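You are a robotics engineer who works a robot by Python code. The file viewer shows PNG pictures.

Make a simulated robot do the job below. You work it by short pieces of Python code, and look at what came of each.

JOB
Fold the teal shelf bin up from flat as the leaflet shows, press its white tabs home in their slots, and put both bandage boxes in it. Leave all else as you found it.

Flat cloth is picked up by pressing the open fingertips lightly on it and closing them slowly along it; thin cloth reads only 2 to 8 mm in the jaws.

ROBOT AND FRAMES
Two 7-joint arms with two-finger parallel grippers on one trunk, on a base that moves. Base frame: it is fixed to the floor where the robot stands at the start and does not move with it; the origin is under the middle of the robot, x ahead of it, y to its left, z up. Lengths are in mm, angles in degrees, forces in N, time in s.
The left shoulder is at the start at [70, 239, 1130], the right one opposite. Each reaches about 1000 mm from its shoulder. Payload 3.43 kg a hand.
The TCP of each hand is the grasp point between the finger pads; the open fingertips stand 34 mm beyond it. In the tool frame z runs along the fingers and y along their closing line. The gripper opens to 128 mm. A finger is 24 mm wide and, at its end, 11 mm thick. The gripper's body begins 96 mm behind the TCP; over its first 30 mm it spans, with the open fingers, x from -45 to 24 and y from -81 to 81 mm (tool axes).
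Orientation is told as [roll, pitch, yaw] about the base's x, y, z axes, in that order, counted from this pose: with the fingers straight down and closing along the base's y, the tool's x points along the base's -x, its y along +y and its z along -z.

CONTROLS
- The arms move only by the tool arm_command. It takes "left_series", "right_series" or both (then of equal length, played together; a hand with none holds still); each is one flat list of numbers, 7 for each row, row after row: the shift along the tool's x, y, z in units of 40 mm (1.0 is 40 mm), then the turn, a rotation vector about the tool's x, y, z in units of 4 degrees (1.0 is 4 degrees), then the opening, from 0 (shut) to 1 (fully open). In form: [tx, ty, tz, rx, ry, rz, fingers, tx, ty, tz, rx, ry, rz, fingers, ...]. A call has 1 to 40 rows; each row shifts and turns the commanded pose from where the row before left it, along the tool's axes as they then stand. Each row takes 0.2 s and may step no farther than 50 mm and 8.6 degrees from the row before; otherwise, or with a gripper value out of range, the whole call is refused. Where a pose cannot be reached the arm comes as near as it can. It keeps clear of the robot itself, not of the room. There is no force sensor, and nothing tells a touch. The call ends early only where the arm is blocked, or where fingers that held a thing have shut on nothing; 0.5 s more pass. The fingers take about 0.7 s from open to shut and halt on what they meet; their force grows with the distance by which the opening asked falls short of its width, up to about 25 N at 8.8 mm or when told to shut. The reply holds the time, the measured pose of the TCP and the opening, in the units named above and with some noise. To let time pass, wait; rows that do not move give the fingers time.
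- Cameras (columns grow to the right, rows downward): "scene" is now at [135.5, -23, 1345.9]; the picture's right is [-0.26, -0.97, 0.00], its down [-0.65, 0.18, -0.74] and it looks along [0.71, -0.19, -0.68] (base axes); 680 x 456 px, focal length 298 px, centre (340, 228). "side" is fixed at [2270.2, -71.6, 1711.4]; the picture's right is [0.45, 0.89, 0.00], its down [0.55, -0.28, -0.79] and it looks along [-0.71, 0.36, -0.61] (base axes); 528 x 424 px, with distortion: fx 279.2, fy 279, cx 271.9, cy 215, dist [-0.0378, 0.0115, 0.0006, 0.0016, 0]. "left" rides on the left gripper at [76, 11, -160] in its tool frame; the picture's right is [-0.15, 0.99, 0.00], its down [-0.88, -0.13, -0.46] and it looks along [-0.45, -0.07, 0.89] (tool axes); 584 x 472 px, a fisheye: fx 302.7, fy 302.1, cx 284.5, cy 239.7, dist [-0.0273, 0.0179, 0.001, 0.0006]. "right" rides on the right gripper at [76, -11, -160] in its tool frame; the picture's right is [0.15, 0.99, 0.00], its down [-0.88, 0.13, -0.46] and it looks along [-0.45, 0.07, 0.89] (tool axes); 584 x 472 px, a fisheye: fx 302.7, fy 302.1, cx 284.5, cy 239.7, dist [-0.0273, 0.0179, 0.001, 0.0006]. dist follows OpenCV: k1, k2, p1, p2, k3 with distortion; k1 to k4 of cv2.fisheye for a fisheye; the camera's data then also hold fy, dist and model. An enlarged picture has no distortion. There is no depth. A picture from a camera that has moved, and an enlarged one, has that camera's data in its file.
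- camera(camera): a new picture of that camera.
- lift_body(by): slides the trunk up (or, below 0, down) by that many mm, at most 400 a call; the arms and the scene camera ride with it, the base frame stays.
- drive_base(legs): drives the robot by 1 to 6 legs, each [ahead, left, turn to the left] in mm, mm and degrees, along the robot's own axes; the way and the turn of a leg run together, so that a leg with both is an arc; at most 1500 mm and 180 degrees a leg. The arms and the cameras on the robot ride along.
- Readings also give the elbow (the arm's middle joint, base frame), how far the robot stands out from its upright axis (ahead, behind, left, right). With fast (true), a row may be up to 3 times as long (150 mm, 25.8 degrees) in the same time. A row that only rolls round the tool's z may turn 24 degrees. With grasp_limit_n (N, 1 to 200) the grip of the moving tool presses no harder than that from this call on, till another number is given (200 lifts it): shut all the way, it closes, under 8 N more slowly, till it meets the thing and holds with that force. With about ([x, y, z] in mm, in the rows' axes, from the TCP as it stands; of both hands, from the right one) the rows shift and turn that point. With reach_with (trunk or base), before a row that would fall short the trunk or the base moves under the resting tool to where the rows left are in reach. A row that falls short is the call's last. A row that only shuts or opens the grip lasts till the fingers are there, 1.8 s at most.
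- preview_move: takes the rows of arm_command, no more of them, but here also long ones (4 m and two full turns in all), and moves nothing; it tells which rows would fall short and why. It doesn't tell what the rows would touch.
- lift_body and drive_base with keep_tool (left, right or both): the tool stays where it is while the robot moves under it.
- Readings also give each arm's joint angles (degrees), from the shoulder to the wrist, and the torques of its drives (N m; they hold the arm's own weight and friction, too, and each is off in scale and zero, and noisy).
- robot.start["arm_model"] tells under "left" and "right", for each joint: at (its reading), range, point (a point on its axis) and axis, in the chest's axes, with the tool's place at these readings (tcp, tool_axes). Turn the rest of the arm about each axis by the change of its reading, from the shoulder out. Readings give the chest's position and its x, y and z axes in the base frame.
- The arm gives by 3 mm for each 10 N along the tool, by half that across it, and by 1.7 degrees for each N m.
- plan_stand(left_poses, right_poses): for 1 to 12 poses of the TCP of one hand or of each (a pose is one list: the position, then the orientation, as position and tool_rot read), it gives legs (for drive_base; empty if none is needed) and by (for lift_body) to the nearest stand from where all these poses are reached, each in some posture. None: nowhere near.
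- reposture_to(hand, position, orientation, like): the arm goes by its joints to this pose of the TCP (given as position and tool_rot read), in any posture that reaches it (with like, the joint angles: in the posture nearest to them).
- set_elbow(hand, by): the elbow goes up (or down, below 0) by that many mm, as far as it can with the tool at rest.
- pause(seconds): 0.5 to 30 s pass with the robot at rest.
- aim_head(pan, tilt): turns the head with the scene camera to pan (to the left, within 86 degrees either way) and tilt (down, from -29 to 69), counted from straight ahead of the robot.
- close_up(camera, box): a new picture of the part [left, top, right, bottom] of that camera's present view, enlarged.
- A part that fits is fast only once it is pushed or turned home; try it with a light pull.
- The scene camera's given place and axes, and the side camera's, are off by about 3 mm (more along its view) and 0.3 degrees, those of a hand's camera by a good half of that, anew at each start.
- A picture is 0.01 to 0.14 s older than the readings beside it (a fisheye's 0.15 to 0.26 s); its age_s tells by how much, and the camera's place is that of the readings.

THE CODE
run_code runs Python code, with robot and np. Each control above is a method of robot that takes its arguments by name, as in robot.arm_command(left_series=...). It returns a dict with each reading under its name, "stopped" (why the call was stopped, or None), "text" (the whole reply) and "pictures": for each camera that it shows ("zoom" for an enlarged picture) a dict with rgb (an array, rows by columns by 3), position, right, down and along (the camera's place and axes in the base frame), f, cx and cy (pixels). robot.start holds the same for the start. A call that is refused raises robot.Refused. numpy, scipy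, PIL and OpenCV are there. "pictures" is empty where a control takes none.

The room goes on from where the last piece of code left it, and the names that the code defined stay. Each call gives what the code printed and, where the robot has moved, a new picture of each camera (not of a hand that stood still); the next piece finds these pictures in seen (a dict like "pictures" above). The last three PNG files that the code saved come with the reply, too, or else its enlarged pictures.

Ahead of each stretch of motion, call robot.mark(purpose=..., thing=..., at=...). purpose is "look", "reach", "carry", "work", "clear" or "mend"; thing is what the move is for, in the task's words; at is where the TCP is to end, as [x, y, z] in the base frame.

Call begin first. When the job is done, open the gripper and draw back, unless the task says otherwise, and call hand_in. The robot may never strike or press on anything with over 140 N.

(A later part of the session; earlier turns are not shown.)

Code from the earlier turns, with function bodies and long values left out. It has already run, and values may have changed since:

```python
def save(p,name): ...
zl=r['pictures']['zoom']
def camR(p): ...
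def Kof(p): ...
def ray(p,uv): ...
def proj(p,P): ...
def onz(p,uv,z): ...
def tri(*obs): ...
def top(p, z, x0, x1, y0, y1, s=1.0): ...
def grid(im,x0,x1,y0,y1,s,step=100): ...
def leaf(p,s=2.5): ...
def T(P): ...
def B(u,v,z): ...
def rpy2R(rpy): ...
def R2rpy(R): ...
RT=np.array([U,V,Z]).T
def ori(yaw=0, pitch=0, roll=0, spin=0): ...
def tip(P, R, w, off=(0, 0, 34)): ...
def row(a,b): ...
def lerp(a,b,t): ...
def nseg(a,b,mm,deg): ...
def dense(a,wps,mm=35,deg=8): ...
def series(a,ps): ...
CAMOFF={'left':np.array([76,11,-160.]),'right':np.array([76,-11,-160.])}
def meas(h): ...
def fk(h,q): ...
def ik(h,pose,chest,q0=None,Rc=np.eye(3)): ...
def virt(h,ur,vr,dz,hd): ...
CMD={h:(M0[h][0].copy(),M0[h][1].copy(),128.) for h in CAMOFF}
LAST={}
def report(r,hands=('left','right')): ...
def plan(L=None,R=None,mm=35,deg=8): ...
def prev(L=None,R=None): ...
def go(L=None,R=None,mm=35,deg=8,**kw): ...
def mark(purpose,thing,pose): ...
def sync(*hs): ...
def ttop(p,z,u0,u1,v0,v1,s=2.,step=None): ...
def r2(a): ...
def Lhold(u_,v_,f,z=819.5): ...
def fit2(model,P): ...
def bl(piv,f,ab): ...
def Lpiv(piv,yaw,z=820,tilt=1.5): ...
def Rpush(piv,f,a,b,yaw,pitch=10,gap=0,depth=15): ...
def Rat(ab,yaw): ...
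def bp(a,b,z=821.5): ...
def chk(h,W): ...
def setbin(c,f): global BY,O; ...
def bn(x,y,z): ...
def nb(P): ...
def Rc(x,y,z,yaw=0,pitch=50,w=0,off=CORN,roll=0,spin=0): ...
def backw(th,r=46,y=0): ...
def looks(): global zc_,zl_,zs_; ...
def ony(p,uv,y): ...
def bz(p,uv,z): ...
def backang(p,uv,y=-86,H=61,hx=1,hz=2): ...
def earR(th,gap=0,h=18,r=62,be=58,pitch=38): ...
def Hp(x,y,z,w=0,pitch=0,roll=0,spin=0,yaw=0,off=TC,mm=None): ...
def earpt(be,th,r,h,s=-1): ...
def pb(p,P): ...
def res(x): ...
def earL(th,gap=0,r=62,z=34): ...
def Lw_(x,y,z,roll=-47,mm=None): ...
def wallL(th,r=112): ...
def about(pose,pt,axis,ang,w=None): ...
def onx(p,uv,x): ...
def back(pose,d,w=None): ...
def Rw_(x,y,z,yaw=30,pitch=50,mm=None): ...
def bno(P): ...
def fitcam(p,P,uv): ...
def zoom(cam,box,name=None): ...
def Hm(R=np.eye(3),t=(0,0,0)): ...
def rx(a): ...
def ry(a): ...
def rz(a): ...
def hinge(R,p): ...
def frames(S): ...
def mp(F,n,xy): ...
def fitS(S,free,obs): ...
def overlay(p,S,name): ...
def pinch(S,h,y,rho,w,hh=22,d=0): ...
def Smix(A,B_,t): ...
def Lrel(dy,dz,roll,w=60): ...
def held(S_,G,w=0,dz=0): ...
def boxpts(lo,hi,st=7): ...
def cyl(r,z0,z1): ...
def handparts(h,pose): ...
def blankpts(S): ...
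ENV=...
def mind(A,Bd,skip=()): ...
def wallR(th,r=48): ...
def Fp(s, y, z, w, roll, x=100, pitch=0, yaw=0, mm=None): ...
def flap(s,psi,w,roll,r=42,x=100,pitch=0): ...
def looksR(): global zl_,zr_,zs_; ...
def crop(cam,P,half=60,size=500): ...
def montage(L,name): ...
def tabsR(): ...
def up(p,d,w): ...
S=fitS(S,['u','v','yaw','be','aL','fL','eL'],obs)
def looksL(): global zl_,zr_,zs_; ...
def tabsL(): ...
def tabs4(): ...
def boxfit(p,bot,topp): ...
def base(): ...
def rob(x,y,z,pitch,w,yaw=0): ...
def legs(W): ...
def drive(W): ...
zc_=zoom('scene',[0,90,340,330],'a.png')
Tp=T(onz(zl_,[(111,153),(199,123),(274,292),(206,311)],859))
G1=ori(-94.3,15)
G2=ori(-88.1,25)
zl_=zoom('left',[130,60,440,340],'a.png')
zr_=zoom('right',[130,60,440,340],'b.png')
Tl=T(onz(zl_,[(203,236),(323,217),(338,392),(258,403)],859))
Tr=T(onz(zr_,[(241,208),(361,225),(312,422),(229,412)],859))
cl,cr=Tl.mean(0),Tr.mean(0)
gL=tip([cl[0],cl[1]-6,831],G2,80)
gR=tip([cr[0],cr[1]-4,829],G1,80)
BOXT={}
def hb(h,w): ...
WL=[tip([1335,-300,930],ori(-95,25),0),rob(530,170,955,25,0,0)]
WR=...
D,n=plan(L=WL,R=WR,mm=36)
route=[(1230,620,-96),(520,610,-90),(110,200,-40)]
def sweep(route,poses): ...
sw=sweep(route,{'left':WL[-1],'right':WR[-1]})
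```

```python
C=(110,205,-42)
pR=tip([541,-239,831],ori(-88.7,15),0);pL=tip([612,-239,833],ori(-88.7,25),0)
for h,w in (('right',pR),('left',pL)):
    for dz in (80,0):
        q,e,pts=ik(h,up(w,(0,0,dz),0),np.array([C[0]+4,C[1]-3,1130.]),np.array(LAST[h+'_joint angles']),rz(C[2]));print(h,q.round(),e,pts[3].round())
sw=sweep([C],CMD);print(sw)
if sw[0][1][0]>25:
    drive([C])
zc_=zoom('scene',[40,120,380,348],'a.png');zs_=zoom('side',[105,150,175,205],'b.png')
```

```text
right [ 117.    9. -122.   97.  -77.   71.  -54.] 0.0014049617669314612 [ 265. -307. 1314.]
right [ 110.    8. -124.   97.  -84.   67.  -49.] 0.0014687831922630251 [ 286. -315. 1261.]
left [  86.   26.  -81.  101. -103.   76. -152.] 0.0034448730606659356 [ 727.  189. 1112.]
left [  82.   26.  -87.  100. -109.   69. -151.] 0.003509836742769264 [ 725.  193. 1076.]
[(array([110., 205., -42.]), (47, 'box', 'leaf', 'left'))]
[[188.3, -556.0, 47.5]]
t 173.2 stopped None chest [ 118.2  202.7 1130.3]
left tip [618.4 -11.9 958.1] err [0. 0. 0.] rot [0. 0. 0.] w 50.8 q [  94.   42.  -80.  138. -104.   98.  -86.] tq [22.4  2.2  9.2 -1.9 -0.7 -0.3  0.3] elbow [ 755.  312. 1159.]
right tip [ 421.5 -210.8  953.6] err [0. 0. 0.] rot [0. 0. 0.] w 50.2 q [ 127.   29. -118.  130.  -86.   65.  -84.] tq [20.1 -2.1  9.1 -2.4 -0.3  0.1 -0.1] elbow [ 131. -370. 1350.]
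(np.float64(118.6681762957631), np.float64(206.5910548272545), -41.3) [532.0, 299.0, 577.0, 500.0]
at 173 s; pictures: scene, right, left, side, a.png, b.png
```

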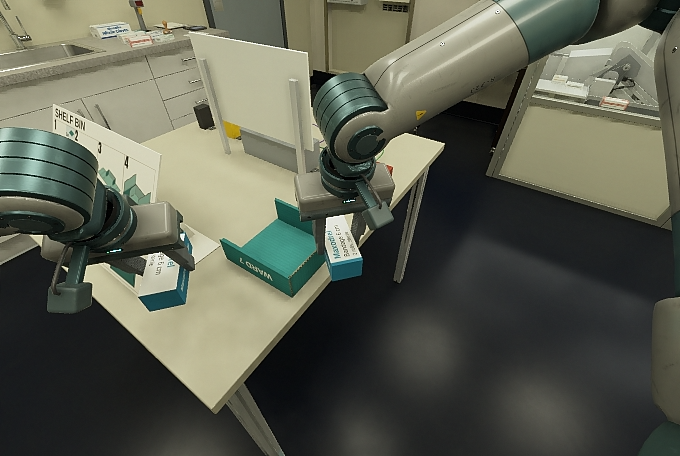

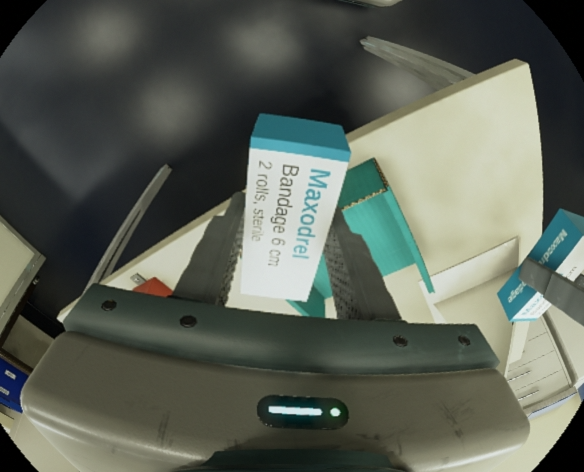

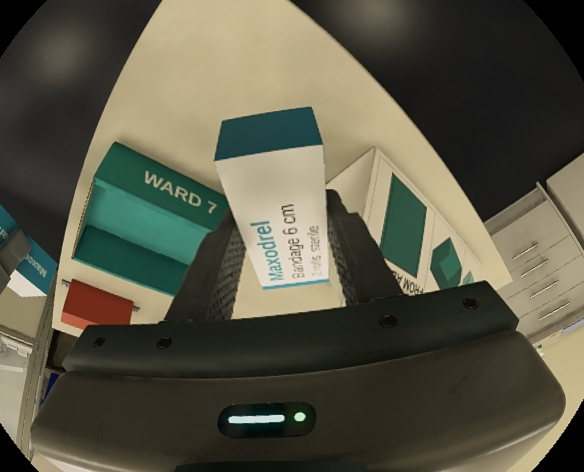

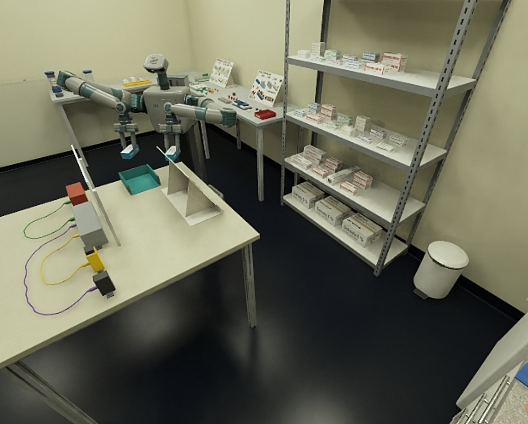

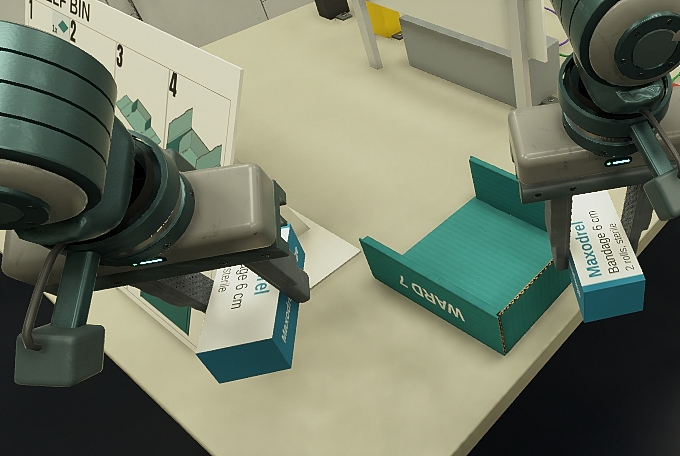

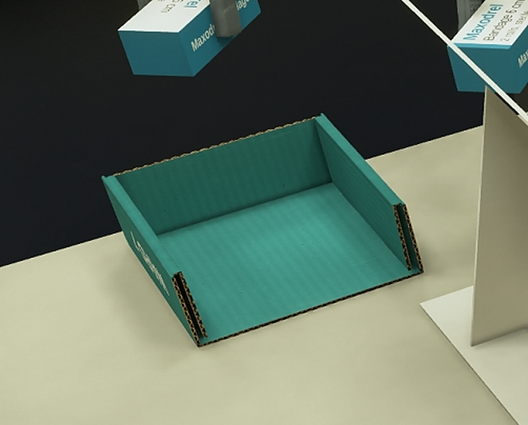

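```python
S.update(u=486,aL=90,aR=90,fL=180,fR=180,be=90,eL=90,eR=90)
obs=[(zs_,'floor',(195,88.7),(422,271)),(zs_,'floor',(195,-88.7),(199,345)),(zs_,'wallR',(0,-152.4),(103,177)),(zs_,'wallL',(0,152.4),(323,114)),
(zc_,'floor',(0,88.7),(504,353)),(zc_,'wallL',(197,152.4),(360,238)),(zc_,'wallR',(197,-152.4),(473,156)),(zc_,'floor',(195,88.7),(375,276))]
S=fitS(S,['u','v','yaw'],obs);O=np.array([S['u'],S['v'],819.7]);BY=S['yaw']
def PR(z,w=0,x=57): return Hp(x,-4,z,w,15,0,0,-90)
def PL(z,w=0,x=129): return Hp(x,-6,z,w,25,0,0,-90)
WR=[PR(92)]
BP=blankpts(S);HLb=hb('left',CMD['left'])
for w in dense(CMD['right'],WR+[PR(12)]): H=hb('right',w);print(mind(H,BP)[0],mind(H,HLb)[0])
if prev(R=WR+[PR(12)]):
    mark('carry','first bandage box',PR(12));go(R=WR,mm=25)
zr_=zoom('right',[130,40,500,340]);overlay(zr_,S,'a.png')
```

```text
{'u': 484.3, 'v': -231.2, 'yaw': 0.7, 'tilt': 0.0, 'be': 90.0, 'eL': 90.0, 'eR': 90.0, 'aL': 90.0, 'aR': 90.0, 'fL': 180.0, 'fR': 180.0} [0.8 1.6 1.4 0.8 1.5 1.1 3.6 0.9]
(55, 'box', 'back') (114, 'body', 'body')
(49, 'box', 'back') (98, 'body', 'body')
(43, 'box', 'back') (88, 'body', 'body')
(36, 'box', 'flapL') (87, 'body', 'body')
(31, 'box', 'back') (62, 'cam', 'body')
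(26, 'box', 'back') (39, 'cam', 'body')
(27, 'box', 'flapL') (32, 'cam', 'body')
(20, 'box', 'flapL') (27, 'cam', 'body')
(19, 'f-', 'back') (40, 'cam', 'body')
(1, 'box', 'floor') (50, 'cam', 'f-')
preview: every row is in reach
t 175.1 stopped None chest [ 119.3  202.4 1130.5]
right tip [ 540.2 -233.   909.7] err [-1.   1.6 -2. ] rot [-0.   0.2 -0. ] w 50.2 q [ 118.   10. -121.  100.  -77.   72.  -51.] tq [25.9  2.2  9.8 -2.4 -0.2  0.1  0. ] elbow [ 270. -309. 1316.]
at 175 s; pictures: scene, right, side, a.png
```

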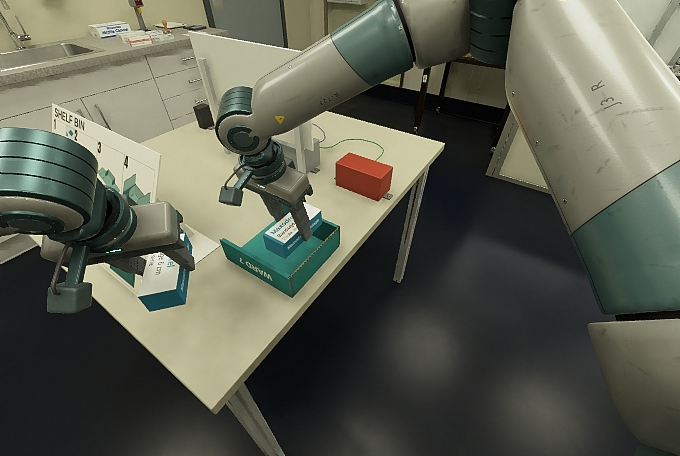

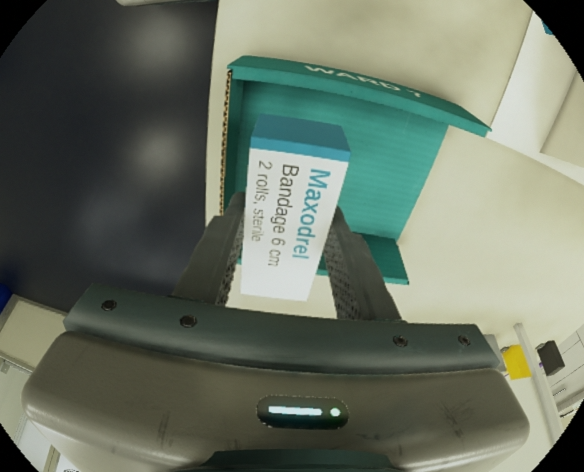

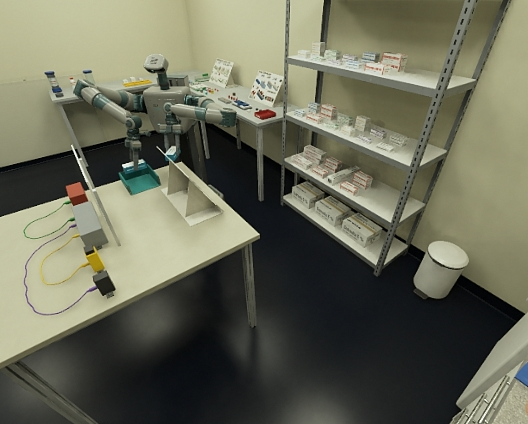

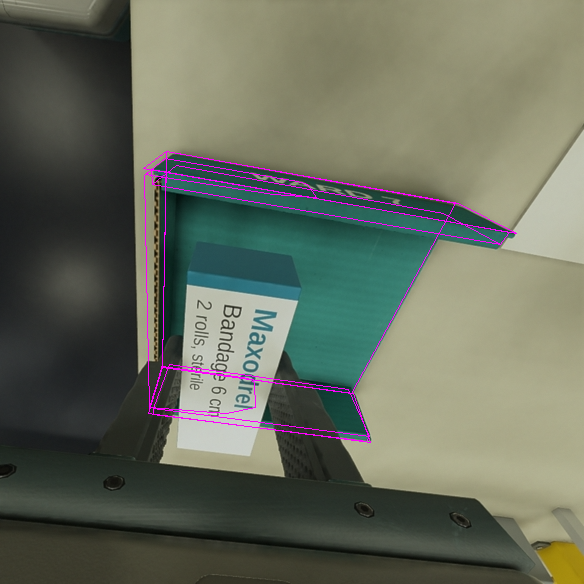

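```python
go(R=[PR(30,x=59)+(20,),PR(12,x=59)+(9,)])
zoom('side',[105,150,175,205],'b.png')
WR=[PR(12,60,59),PR(13,60,59),PR(88,60,59)+(25,)]
mark('clear','first bandage box',WR[-1]);go(R=WR)
zr_=zoom('right',[130,40,500,340],'a.png')
```

```text
t 176.6 stopped None chest [ 119.2  202.4 1130.4]
right tip [ 541.6 -236.2  832.5] err [-1.7 -1.7  0.8] rot [0.1 0.  0.1] w 50.2 q [ 112.    8. -125.  100.  -84.   66.  -47.] tq [24.9  1.6  9.6 -1.1 -0.1  0.2 -0. ] elbow [ 292. -316. 1272.]
t 178.5 stopped None chest [ 119.2  202.4 1130.6]
right tip [ 543.3 -235.5  907.7] err [ 0.  -1.1  0. ] rot [ 0.2  0.1 -0.1] w 59.5 q [ 118.   10. -122.  100.  -77.   71.  -51.] tq [25.7  1.3  9.7 -2.5 -0.1  0.2  0. ] elbow [ 269. -312. 1316.]
at 179 s; pictures: scene, right, side, b.png, a.png
```

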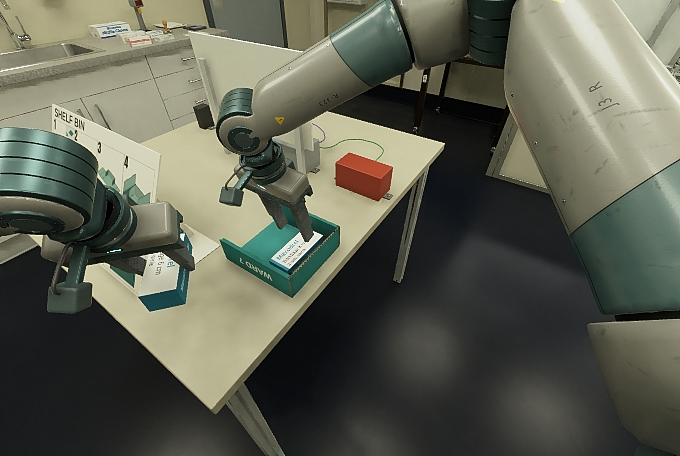

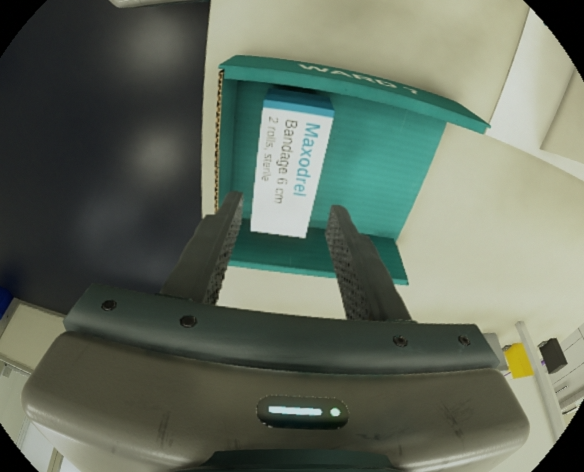

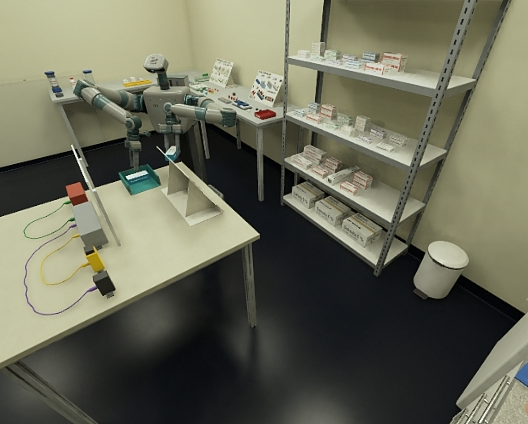

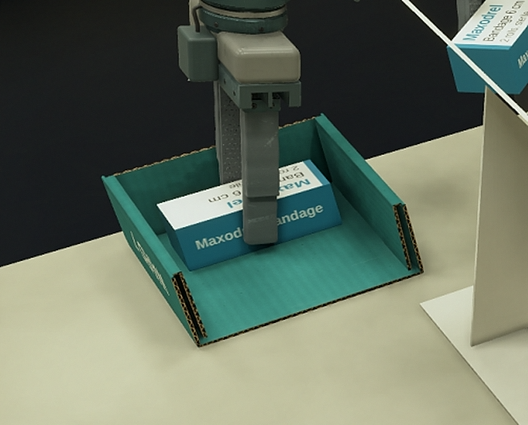

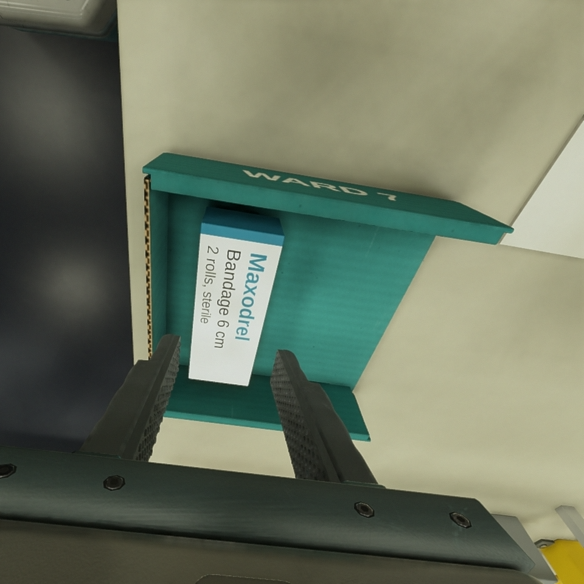

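```python
Rclear=tip((400,-320,960),ori(-55,15),100)
Lw=[PL(92,0,131)]
print(prev(L=Lw,R=[Rclear]))
D,n=plan(L=Lw,R=[Rclear])
print(n)
BPn=blankpts(S)
print(type(BPn), list(BPn)[:20] if isinstance(BPn,dict) else BPn.shape, list(ENV))
for l,r in zip(D['left'],D['right']):
    print(l[0].round(), mind(hb('left',l),handparts('right',r))[0], mind(hb('left',l),ENV)[0], mind(hb('left',l),BPn)[0], mind(handparts('right',r),ENV)[0], mind(handparts('right',r),BPn)[0])
for z in (70,50,30,14):
    l=PL(z,0,131); print(z, mind(hb('left',l),ENV)[0], mind(hb('left',l),BPn))
zoom('side',[85,130,195,220],'a.png')
from PIL import Image
Image.fromarray(robot.camera(camera='right')['pictures']['right']['rgb']).save('b.png')
Image.fromarray(robot.camera(camera='scene')['pictures']['scene']['rgb']).save('c.png')
```

```text
preview: every row is in reach
True
7
<class 'dict'> ['floor', 'back', 'earL', 'wallL', 'ridgeL', 'flapL', 'earR', 'wallR', 'ridgeR', 'flapR'] ['red', 'board', 'leaf', 'black']
[609. -34. 982.] (30, 'body', 'cam') (54, 'box', 'leaf') (67, 'box', 'ridgeL') (145, 'body', 'leaf') (29, 'f-', 'back')
[610. -65. 976.] (48, 'body', 'cam') (72, 'box', 'leaf') (49, 'box', 'ridgeL') (173, 'body', 'leaf') (41, 'f-', 'back')
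[611. -96. 969.] (73, 'body', 'body') (79, 'f+', 'leaf') (42, 'box', 'flapL') (202, 'body', 'leaf') (54, 'f+', 'back')
[ 612. -127.  962.] (68, 'body', 'body') (56, 'body', 'leaf') (35, 'box', 'flapL') (227, 'f-', 'red') (53, 'f+', 'back')
[ 613. -159.  956.] (74, 'body', 'body') (49, 'body', 'leaf') (29, 'box', 'flapL') (221, 'f-', 'red') (59, 'f+', 'back')
[ 614. -190.  949.] (92, 'body', 'body') (47, 'body', 'leaf') (22, 'box', 'flapL') (217, 'f-', 'red') (69, 'f+', 'back')
[ 615. -221.  943.] (114, 'body', 'f+') (46, 'body', 'leaf') (26, 'box', 'flapL') (216, 'f-', 'red') (84, 'f+', 'back')
70 (53, 'body', 'leaf') [(20, 'box', 'flapL'), (20, 'box', 'flapR'), (20, 'box', 'ridgeL')]
50 (60, 'body', 'leaf') [(20, 'box', 'flapL'), (20, 'box', 'flapR'), (20, 'box', 'ridgeL')]
30 (59, 'body', 'leaf') [(17, 'box', 'floor'), (20, 'box', 'flapL'), (20, 'box', 'flapR')]
14 (59, 'body', 'leaf') [(1, 'box', 'floor'), (8, 'f+', 'floor'), (8, 'f-', 'floor')]
at 179 s; pictures: scene, side, a.png, b.png, c.png
```

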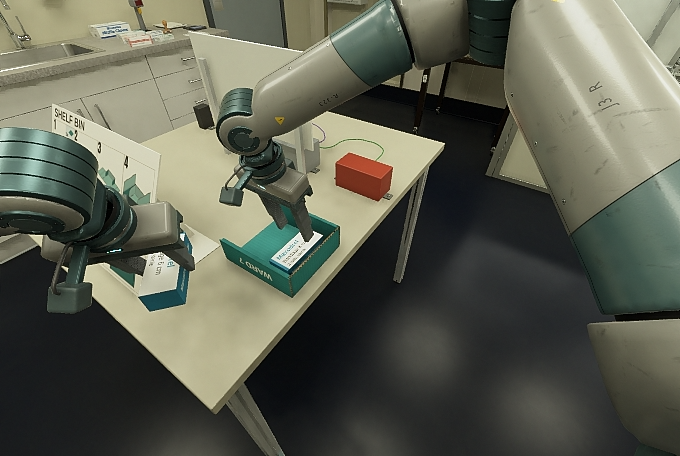

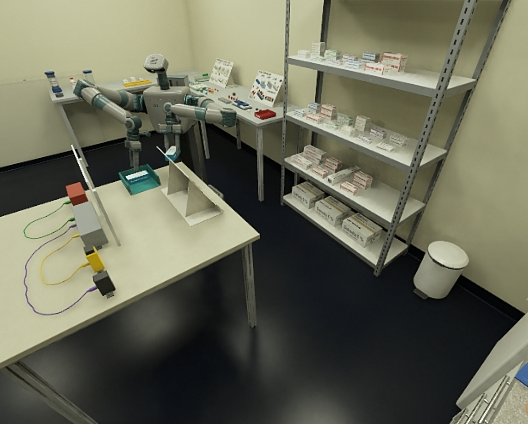

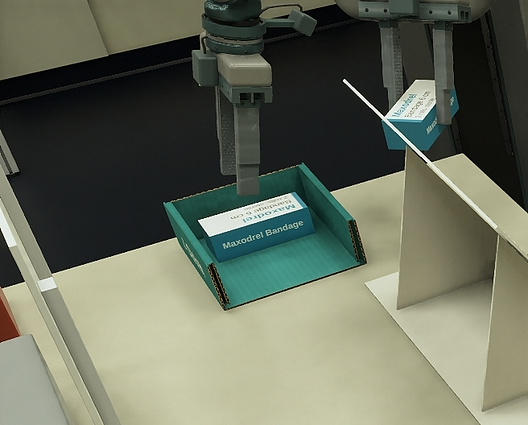

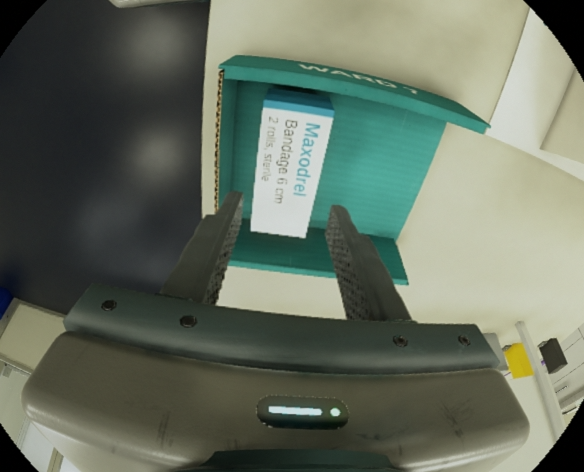

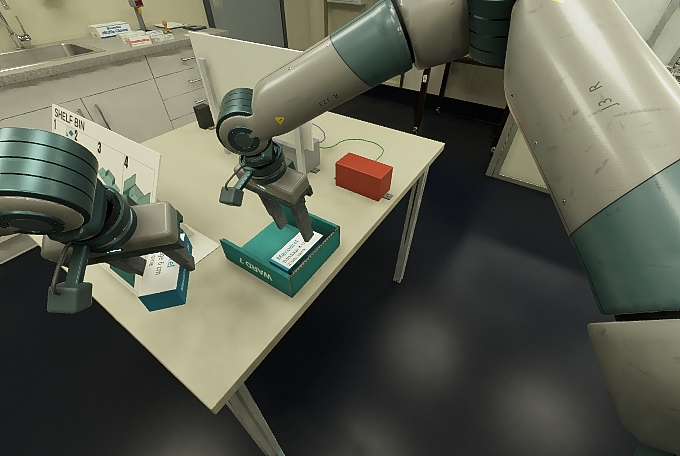

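```python
Rclear=tip((410,-320,960),ori(-65,15),100)
D,n=plan(R=[Rclear]);chk('right',D['right'])
for r in D['right']: print(mind(handparts('right',r),BPn)[0], mind(handparts('right',r),hb('left',CMD['left']))[0])
print(mind(handparts('right',Rclear),hb('left',PL(92,0,131))),mind(handparts('right',Rclear),hb('left',PL(14,0,131))))
D,n=plan(L=[PL(92,0,131),PL(14,0,131)])
ch=T(LAST['chest position']);Rc_=RT.T@np.array(LAST['chest axes']).T;q=np.array(LAST['left_joint angles'])
for w in D['left']:
    q,e,pts=ik('left',w,ch,q,Rc_)
    fa=np.linspace(pts[3],pts[5],40)
    print((w[0]+34*w[1][:,2]).round(),q.round(),round(e,1),pts[3].round(),pts[5].round(),mind({'forearm axis':fa},ENV)[0])
print(T(LAST['left_elbow']),T(LAST['right_elbow']))
```

```text
right [ 517. -252.  918.] [ 119.   15. -122.  104.  -79.   70.  -56.] 0.0 elbow [ 241. -328. 1324.] wrist [ 510. -182. 1179.]
right [ 490. -269.  929.] [ 121.   19. -122.  109.  -81.   70.  -60.] 0.0 elbow [ 207. -346. 1331.] wrist [ 477. -200. 1189.]
right [ 463. -286.  939.] [ 123.   25. -123.  113.  -82.   69.  -66.] 0.0 elbow [ 171. -362. 1337.] wrist [ 445. -219. 1200.]
right [ 437. -303.  950.] [ 125.   30. -123.  117.  -83.   69.  -72.] 0.0 elbow [ 132. -377. 1339.] wrist [ 413. -238. 1210.]
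right [ 410. -320.  960.] [ 127.   35. -124.  120.  -84.   70.  -79.] 0.0 elbow [  92. -388. 1338.] wrist [ 380. -257. 1221.]
(32, 'f-', 'back') (57, 'cam', 'body')
(54, 'f-', 'back') (95, 'cam', 'body')
(55, 'f+', 'back') (136, 'cam', 'body')
(63, 'f+', 'back') (178, 'body', 'body')
(78, 'f+', 'back') (206, 'body', 'body')
[(97, 'body', 'body'), (101, 'f+', 'body'), (124, 'f+', 'box')] [(109, 'f+', 'body'), (124, 'body', 'body'), (140, 'f+', 'f-')]
[618. -44. 951.] [  93.   40.  -81.  133. -106.   95.  -95.] 0.0 [ 754.  300. 1151.] [ 541.   42. 1196.] (270, 'forearm axis', 'leaf')
[618. -77. 945.] [  92.   38.  -81.  129. -108.   91. -104.] 0.0 [ 753.  286. 1144.] [ 552.   18. 1189.] (246, 'forearm axis', 'leaf')
[ 618. -109.  938.] [  91.   36.  -82.  124. -108.   87. -113.] 0.0 [ 751.  270. 1138.] [ 563.   -8. 1183.] (221, 'forearm axis', 'leaf')
[ 617. -141.  932.] [  90.   34.  -82.  119. -108.   84. -122.] 0.0 [ 748.  254. 1132.] [ 575.  -34. 1176.] (196, 'forearm axis', 'leaf')
[ 617. -173.  925.] [  89.   31.  -82.  113. -107.   80. -132.] 0.0 [ 744.  235. 1126.] [ 588.  -62. 1169.] (171, 'forearm axis', 'leaf')
[ 616. -204.  918.] [  88.   29.  -82.  107. -105.   77. -142.] 0.0 [ 738.  215. 1121.] [ 601.  -91. 1163.] (147, 'forearm axis', 'leaf')
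[ 615. -236.  912.] [  87.   25.  -82.  100. -103.   75. -153.] 0.0 [ 731.  193. 1115.] [ 614. -122. 1156.] (124, 'forearm axis', 'leaf')
[ 615. -236.  886.] [  85.   26.  -83.  101. -105.   73. -152.] 0.0 [ 730.  195. 1100.] [ 614. -122. 1130.] (114, 'forearm axis', 'leaf')
[ 615. -236.  860.] [  83.   26.  -84.  100. -107.   72. -152.] 0.0 [ 729.  196. 1085.] [ 614. -122. 1104.] (108, 'forearm axis', 'leaf')
[ 615. -236.  834.] [  81.   26.  -85.  100. -109.   70. -152.] 0.0 [ 728.  197. 1070.] [ 614. -122. 1078.] (103, 'forearm axis', 'leaf')
[ 755.4  312.5 1159.2] [ 269.1 -311.7 1316.5]
at 179 s; pictures: none, as the robot has not moved
```

```python
Rclear=tip((400,-320,960),ori(-65,15),100)
mark('clear','first bandage box',Rclear)
r=go(R=[Rclear],mm=40)
if not r['stopped']:
    mark('carry','second bandage box',PL(14,0,131))
    r=go(L=[PL(97,0,131)],mm=35)
zoom('side',[85,130,195,220],'a.png')
```

```text
t 180.2 stopped None chest [ 118.8  202.2 1130.3]
right tip [ 401.9 -321.4  960.5] err [ 1.9 -1.3  0.5] rot [-0.2  0.  -0.3] w 99.5 q [ 128.   36. -124.  122.  -84.   70.  -78.] tq [20.8 -4.   9.8 -2.3 -0.1  0.1  0. ] elbow [  79. -388. 1343.]
t 182.9 stopped None chest [ 119.2  201.3 1129.9]
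left tip [ 616.2 -235.9  913.2] err [ 0.8 -0.3 -3.5] rot [ 0.2 -0.  -0.1] w 50.8 q [  87.   26.  -81.  101. -102.   76. -152.] tq [28.3  3.6 10.3  0.1 -0.3 -0.8  0.5] elbow [ 729.  194. 1116.]
at 183 s; pictures: scene, right, left, side, a.png
```

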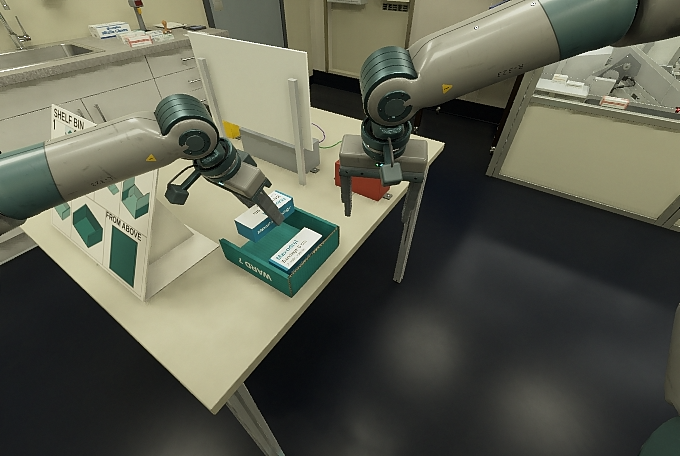

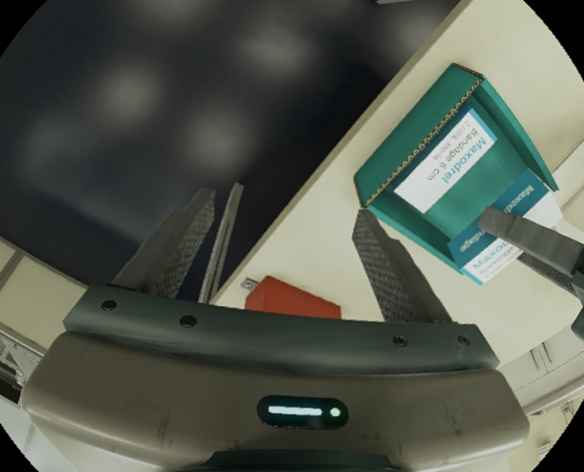

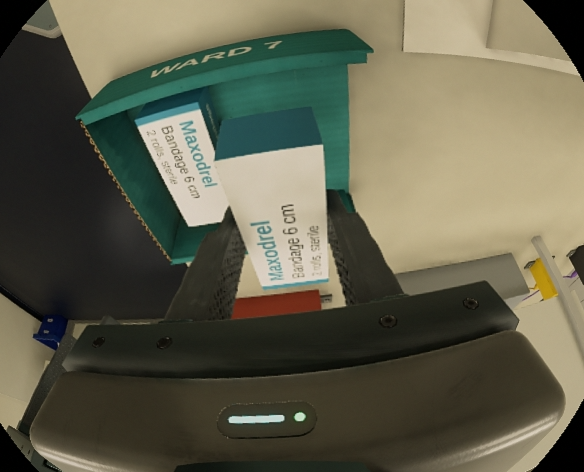

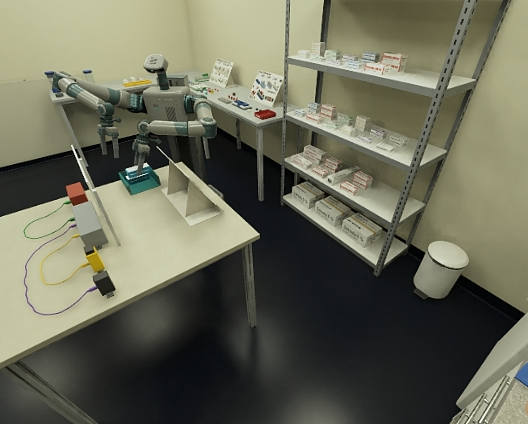

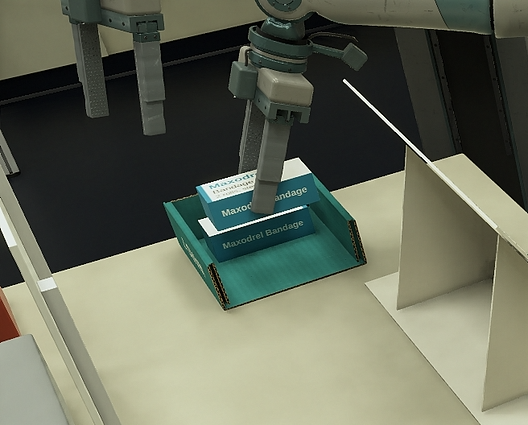

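```python
from PIL import ImageDraw
p,R=meas('left')
Bx=BOXT['left']@R.T+p
Bb=np.array([nb(x) for x in Bx]);print(Bb.min(0),Bb.max(0))
def ov(pic,name):
    im=Image.fromarray(pic['rgb']);d=ImageDraw.Draw(im)
    lo,hi=Bb.min(0),Bb.max(0)
    for x in (lo[0],hi[0]):
        for y in (lo[1],hi[1]):
            for z in (lo[2],hi[2]):
                u=np.ravel(proj(pic,RT@bn(x,y,z)));d.ellipse([u[0]-2,u[1]-2,u[0]+2,u[1]+2],fill='red')
    for P in [(195,81,3),(195,-81,3),(0,81,66.7),(0,-81,66.7)]:
        u=np.ravel(proj(pic,RT@bn(*P)));d.ellipse([u[0]-2,u[1]-2,u[0]+2,u[1]+2],fill='yellow')
    im.save(name)
ov(zoom('side',[105,145,180,205]),'a.png')
ov(zoom('scene',[190,175,380,305]),'b.png')
ov(zoom('right',[330,60,584,300]),'c.png')
```

```text
[106.4 -62.4  82. ] [157.6  61.8 121.4]
at 183 s; pictures: a.png, b.png, c.png
```

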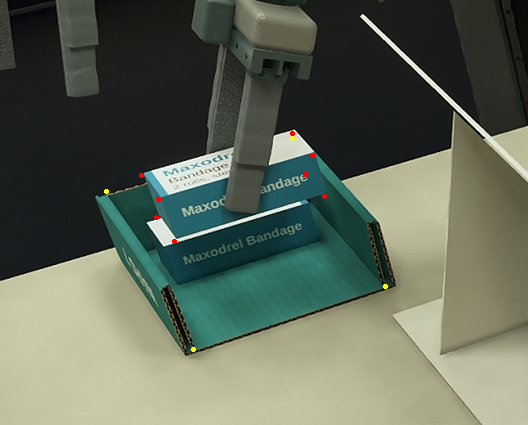

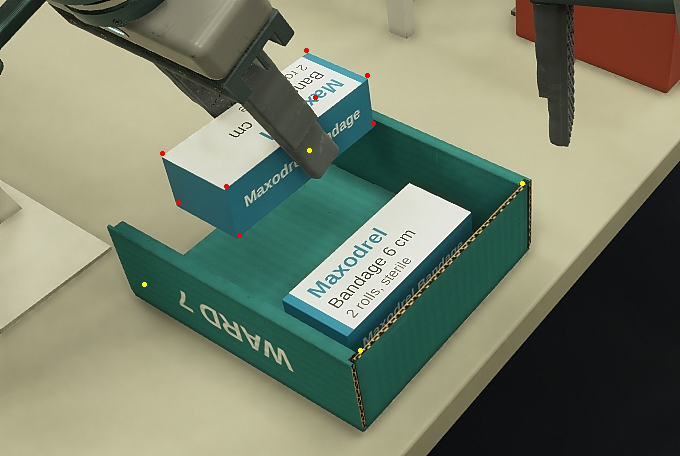

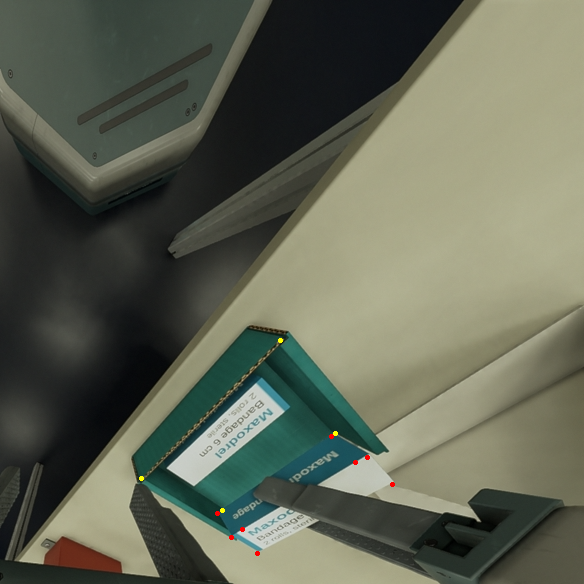

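```python
sync('left')
dn=up(CMD['left'],(-1,0,-78.5),0)
mark('carry','second bandage box',dn)
r=go(L=[up(CMD['left'],(-1,0,-62),0)+(22,),dn+(9,)])
p,R=meas('left');Bb=nb(BOXT['left']@R.T+p);print(Bb.min(0),Bb.max(0))
ov(zoom('side',[105,145,180,205]),'a.png')
```

```text
t 184.3 stopped None chest [ 119.2  201.2 1129.9]
left tip [ 615.2 -235.9  835.3] err [-0.1  0.1  0.6] rot [-0.1 -0.1  0.1] w 50.8 q [  81.   26.  -85.  101. -109.   71. -152.] tq [28.   3.9 10.6  1.9 -0.6 -0.9  0.5] elbow [ 727.  198. 1071.]
[105.4 -62.3   4.2] [156.6  61.8  43.4]
at 184 s; pictures: scene, left, side, a.png
```

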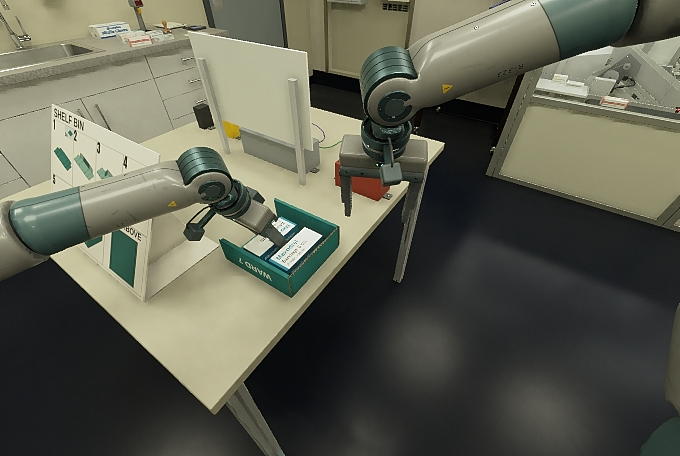

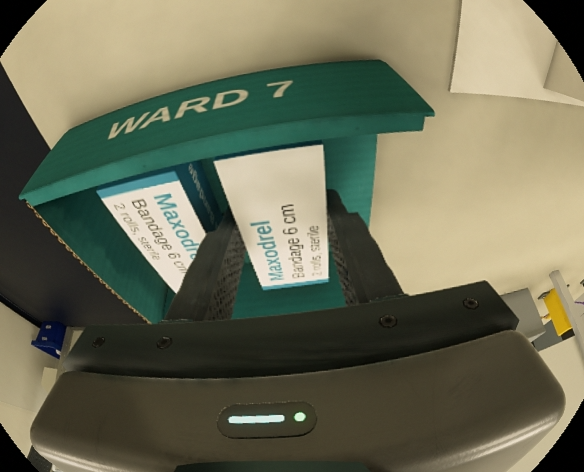

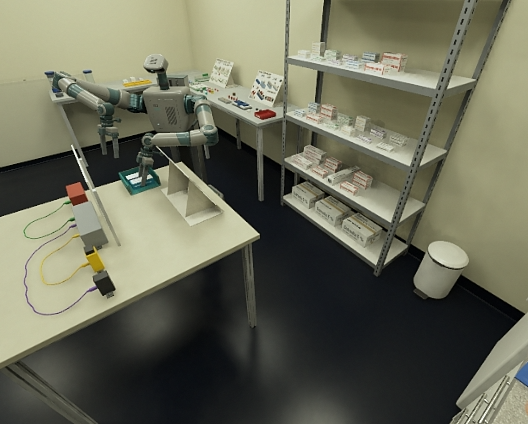

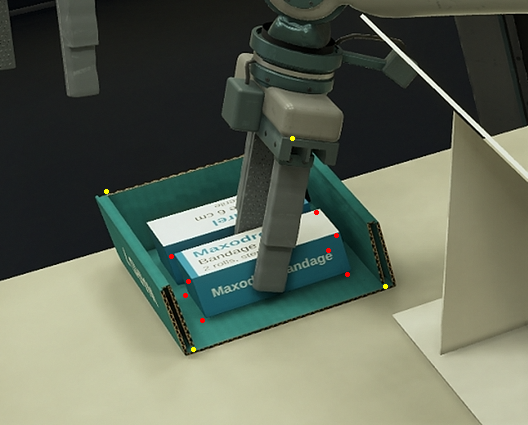

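```python
c=CMD['left']
Lopen=(c[0],c[1],60.)
Lup=up(c,(0,0,85),60.)+(30,)
Lback=tip((540,-50,985),ori(-60,20),110)
print(prev(L=[Lopen,Lup,Lback]))
D,n=plan(L=[Lopen,Lup,Lback],mm=40)
ch=T(LAST['chest position']);Rc_=RT.T@np.array(LAST['chest axes']).T;q=np.array(LAST['left_joint angles'])
for w in D['left']:
    q,e,pts=ik('left',w,ch,q,Rc_)
    fa=np.linspace(pts[3],pts[5],40);H=handparts('left',w)
    print((w[0]+34*w[1][:,2]).round(),round(w[2]),q.round(),round(e,1),mind({'fa':fa},ENV)[0],mind(H,ENV)[0],mind(H,BPn)[0],mind(H,handparts('right',CMD['right']))[0])
```

```text
preview: every row is in reach
True
[ 615. -236.  835.] 60 [  81.   26.  -85.  100. -109.   70. -153.] 0.0 (103, 'fa', 'leaf') (59, 'body', 'leaf') (9, 'f+', 'floor') (116, 'body', 'f+')
[ 615. -236.  863.] 60 [  83.   26.  -84.  101. -107.   72. -153.] 0.0 (108, 'fa', 'leaf') (60, 'body', 'leaf') (37, 'f+', 'floor') (111, 'body', 'f+')
[ 615. -236.  891.] 60 [  85.   26.  -82.  101. -104.   74. -153.] 0.0 (116, 'fa', 'leaf') (53, 'body', 'leaf') (65, 'f+', 'floor') (110, 'body', 'body')
[ 615. -236.  920.] 60 [  88.   25.  -81.  100. -102.   76. -153.] 0.0 (128, 'fa', 'leaf') (44, 'body', 'leaf') (76, 'f+', 'flapR') (105, 'body', 'body')
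[ 603. -205.  931.] 68 [  89.   28.  -81.  107. -103.   79. -143.] 0.0 (157, 'fa', 'leaf') (57, 'body', 'leaf') (59, 'f+', 'flapL') (100, 'body', 'body')
[ 590. -174.  941.] 77 [  90.   29.  -81.  114. -103.   82. -134.] 0.0 (187, 'fa', 'leaf') (70, 'body', 'leaf') (52, 'f+', 'flapL') (103, 'body', 'body')
[ 578. -143.  952.] 85 [  92.   31.  -80.  119. -102.   86. -125.] 0.0 (217, 'fa', 'leaf') (86, 'body', 'leaf') (63, 'f-', 'flapL') (111, 'body', 'body')
[ 565. -112.  963.] 93 [  94.   32.  -79.  125. -100.   89. -116.] 0.0 (247, 'fa', 'leaf') (105, 'f+', 'leaf') (77, 'f-', 'ridgeL') (124, 'body', 'body')
[553. -81. 974.] 102 [  96.   33.  -79.  130.  -97.   92. -107.] 0.0 (275, 'fa', 'leaf') (115, 'f+', 'leaf') (96, 'f-', 'ridgeL') (139, 'body', 'body')
[540. -50. 985.] 110 [ 98.  33. -78. 134. -94.  94. -98.] 0.0 (302, 'fa', 'leaf') (129, 'f+', 'leaf') (115, 'f-', 'ridgeL') (158, 'body', 'body')
at 184 s; pictures: scene, side
```

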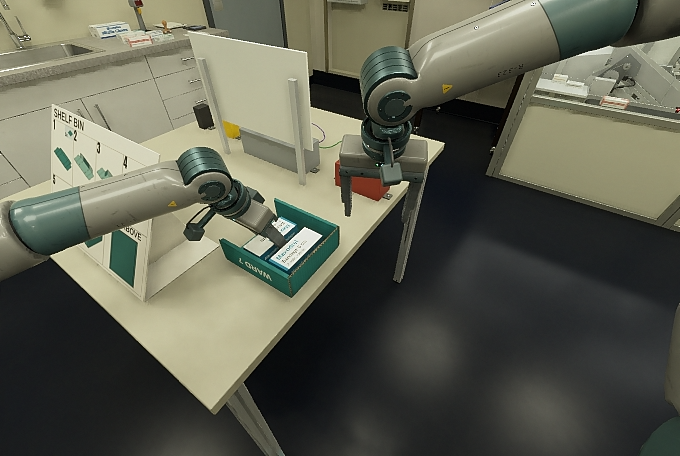

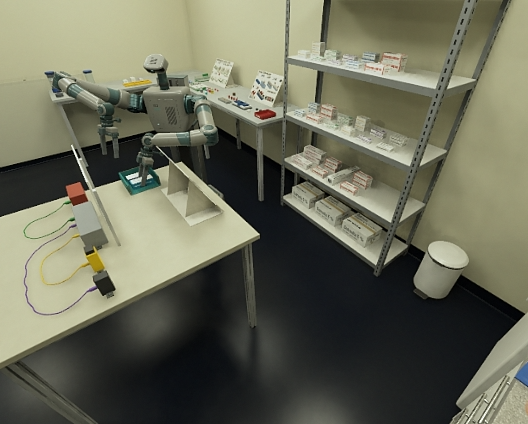

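```python
Lback=tip((548,-72,978),ori(-64,20),105)
mark('clear','second bandage box',Lback)
r=go(L=[Lopen])
if r['left_width']>56:
    r=go(L=[Lup,Lback],mm=40)
zoom('side',[105,150,175,205],'a.png')
zoom('scene',[205,190,355,305],'b.png')
zoom('right',[340,50,584,290],'c.png')
```

```text
t 184.8 stopped None chest [ 119.2  201.3 1129.9]
left tip [ 614.8 -235.9  836. ] err [-0.3  0.   1.3] rot [-0. -0.  0.] w 59.6 q [  81.   26.  -85.  101. -109.   71. -152.] tq [27.8  4.  10.4  1.  -0.1 -0.7  0.3] elbow [ 726.  199. 1071.]
t 187.3 stopped None chest [ 119.5  201.5 1131.9]
left tip [546.1 -73.2 978.7] err [-2.  -1.2  0.7] rot [-0.  -0.1 -0.1] w 104.8 q [  97.   33.  -78.  131.  -95.   93. -104.] tq [23.2  2.   8.7 -1.7 -0.3 -0.4  0.2] elbow [ 743.  241. 1182.]
at 187 s; pictures: scene, left, side, a.png, b.png, c.png
```

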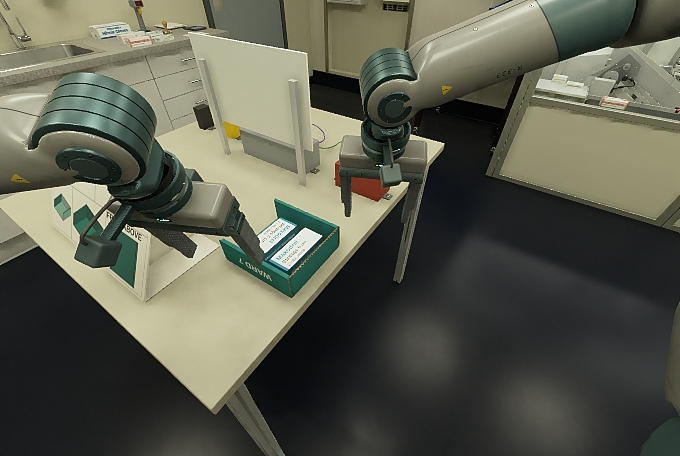

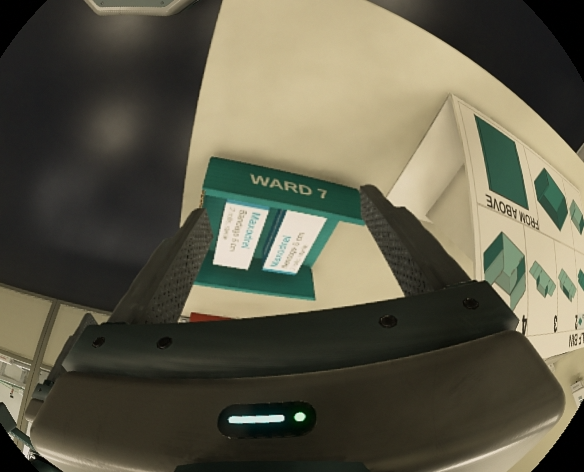

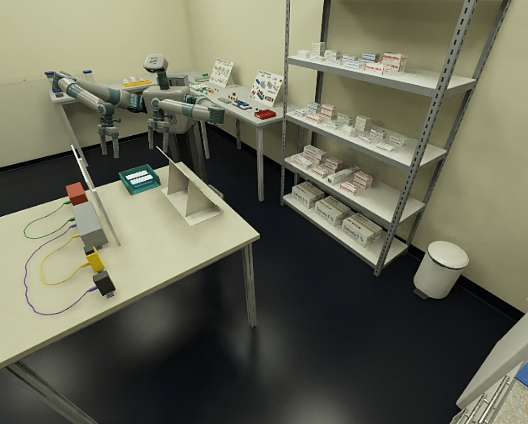

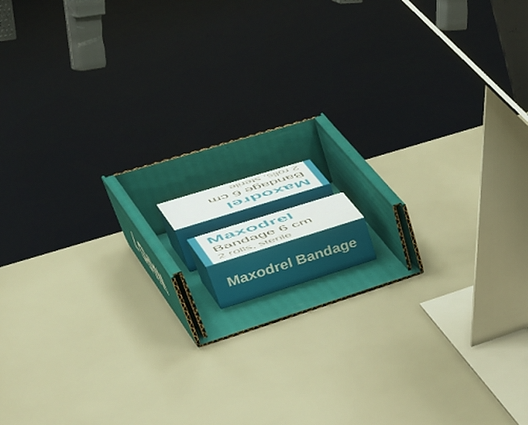

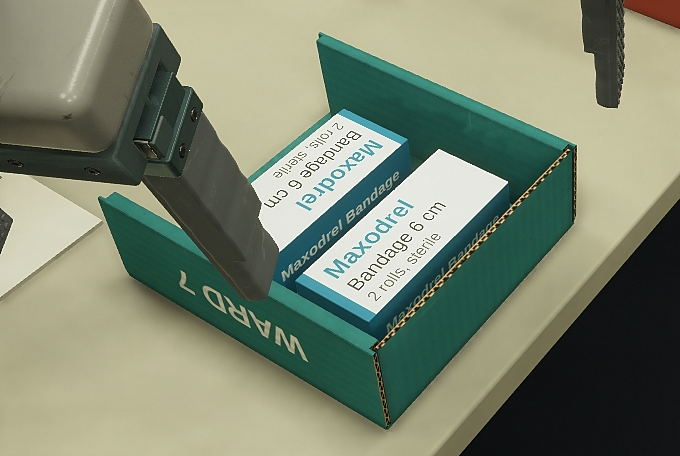

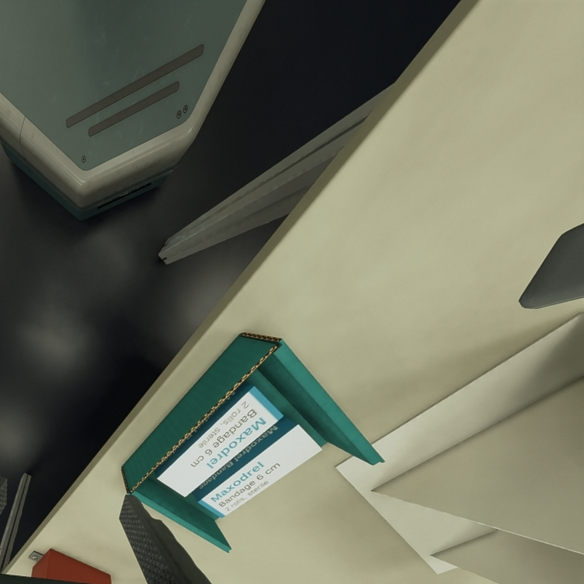

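```python
a=robot.start['pictures']['side']['rgb'];b=robot.camera(camera='side')['pictures']['side']['rgb']
im=np.hstack([a[110:340,0:280],b[110:340,0:280]])
Image.fromarray(im).resize((im.shape[1]*2+280,int(im.shape[0]*2.5)),Image.LANCZOS).save('a.png')
zoom('left',[185,150,375,310],'b.png')
z=zoom('left',[430,90,584,370])
Image.fromarray(z['rgb']).rotate(180).save('c.png')
```

```text
at 187 s; pictures: a.png, b.png, c.png
```

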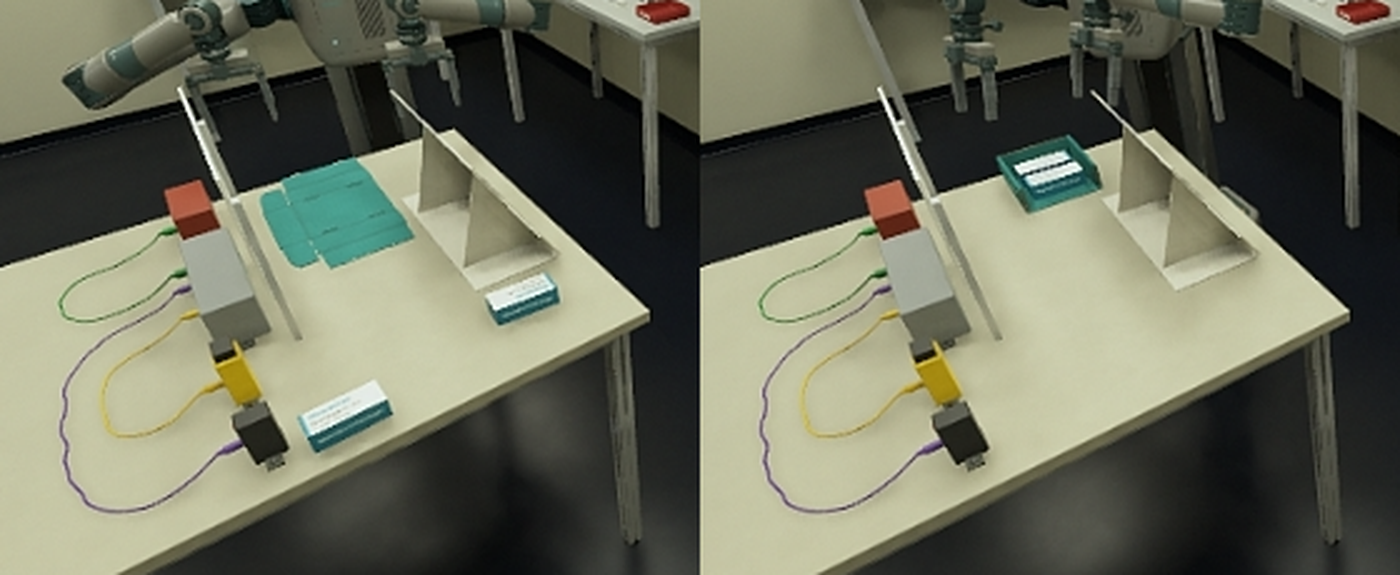

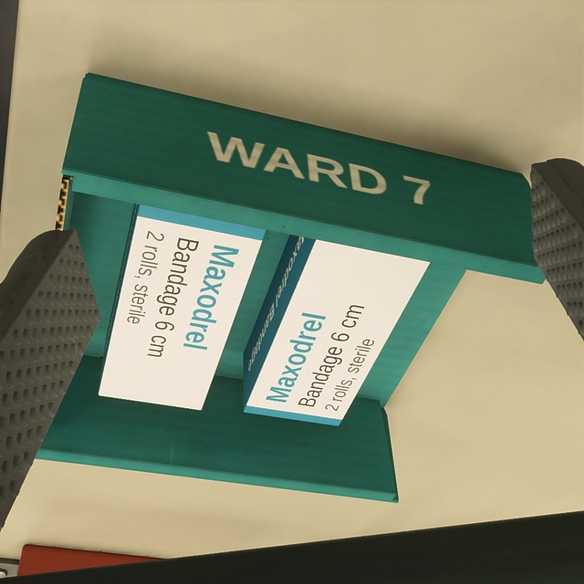

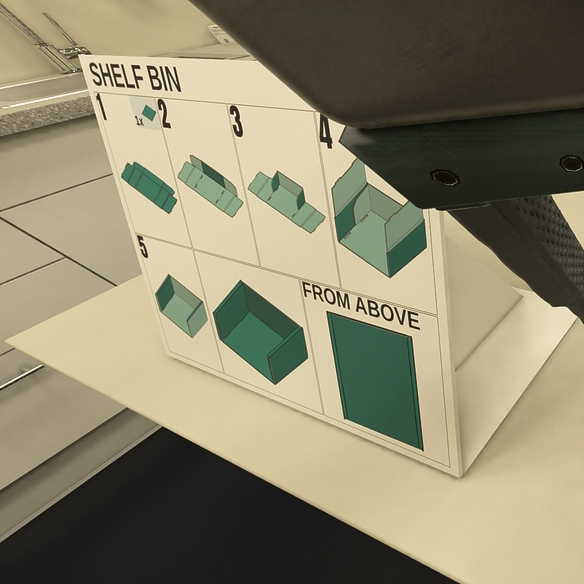

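Request:
hand_in()

```text
Handed in.
```

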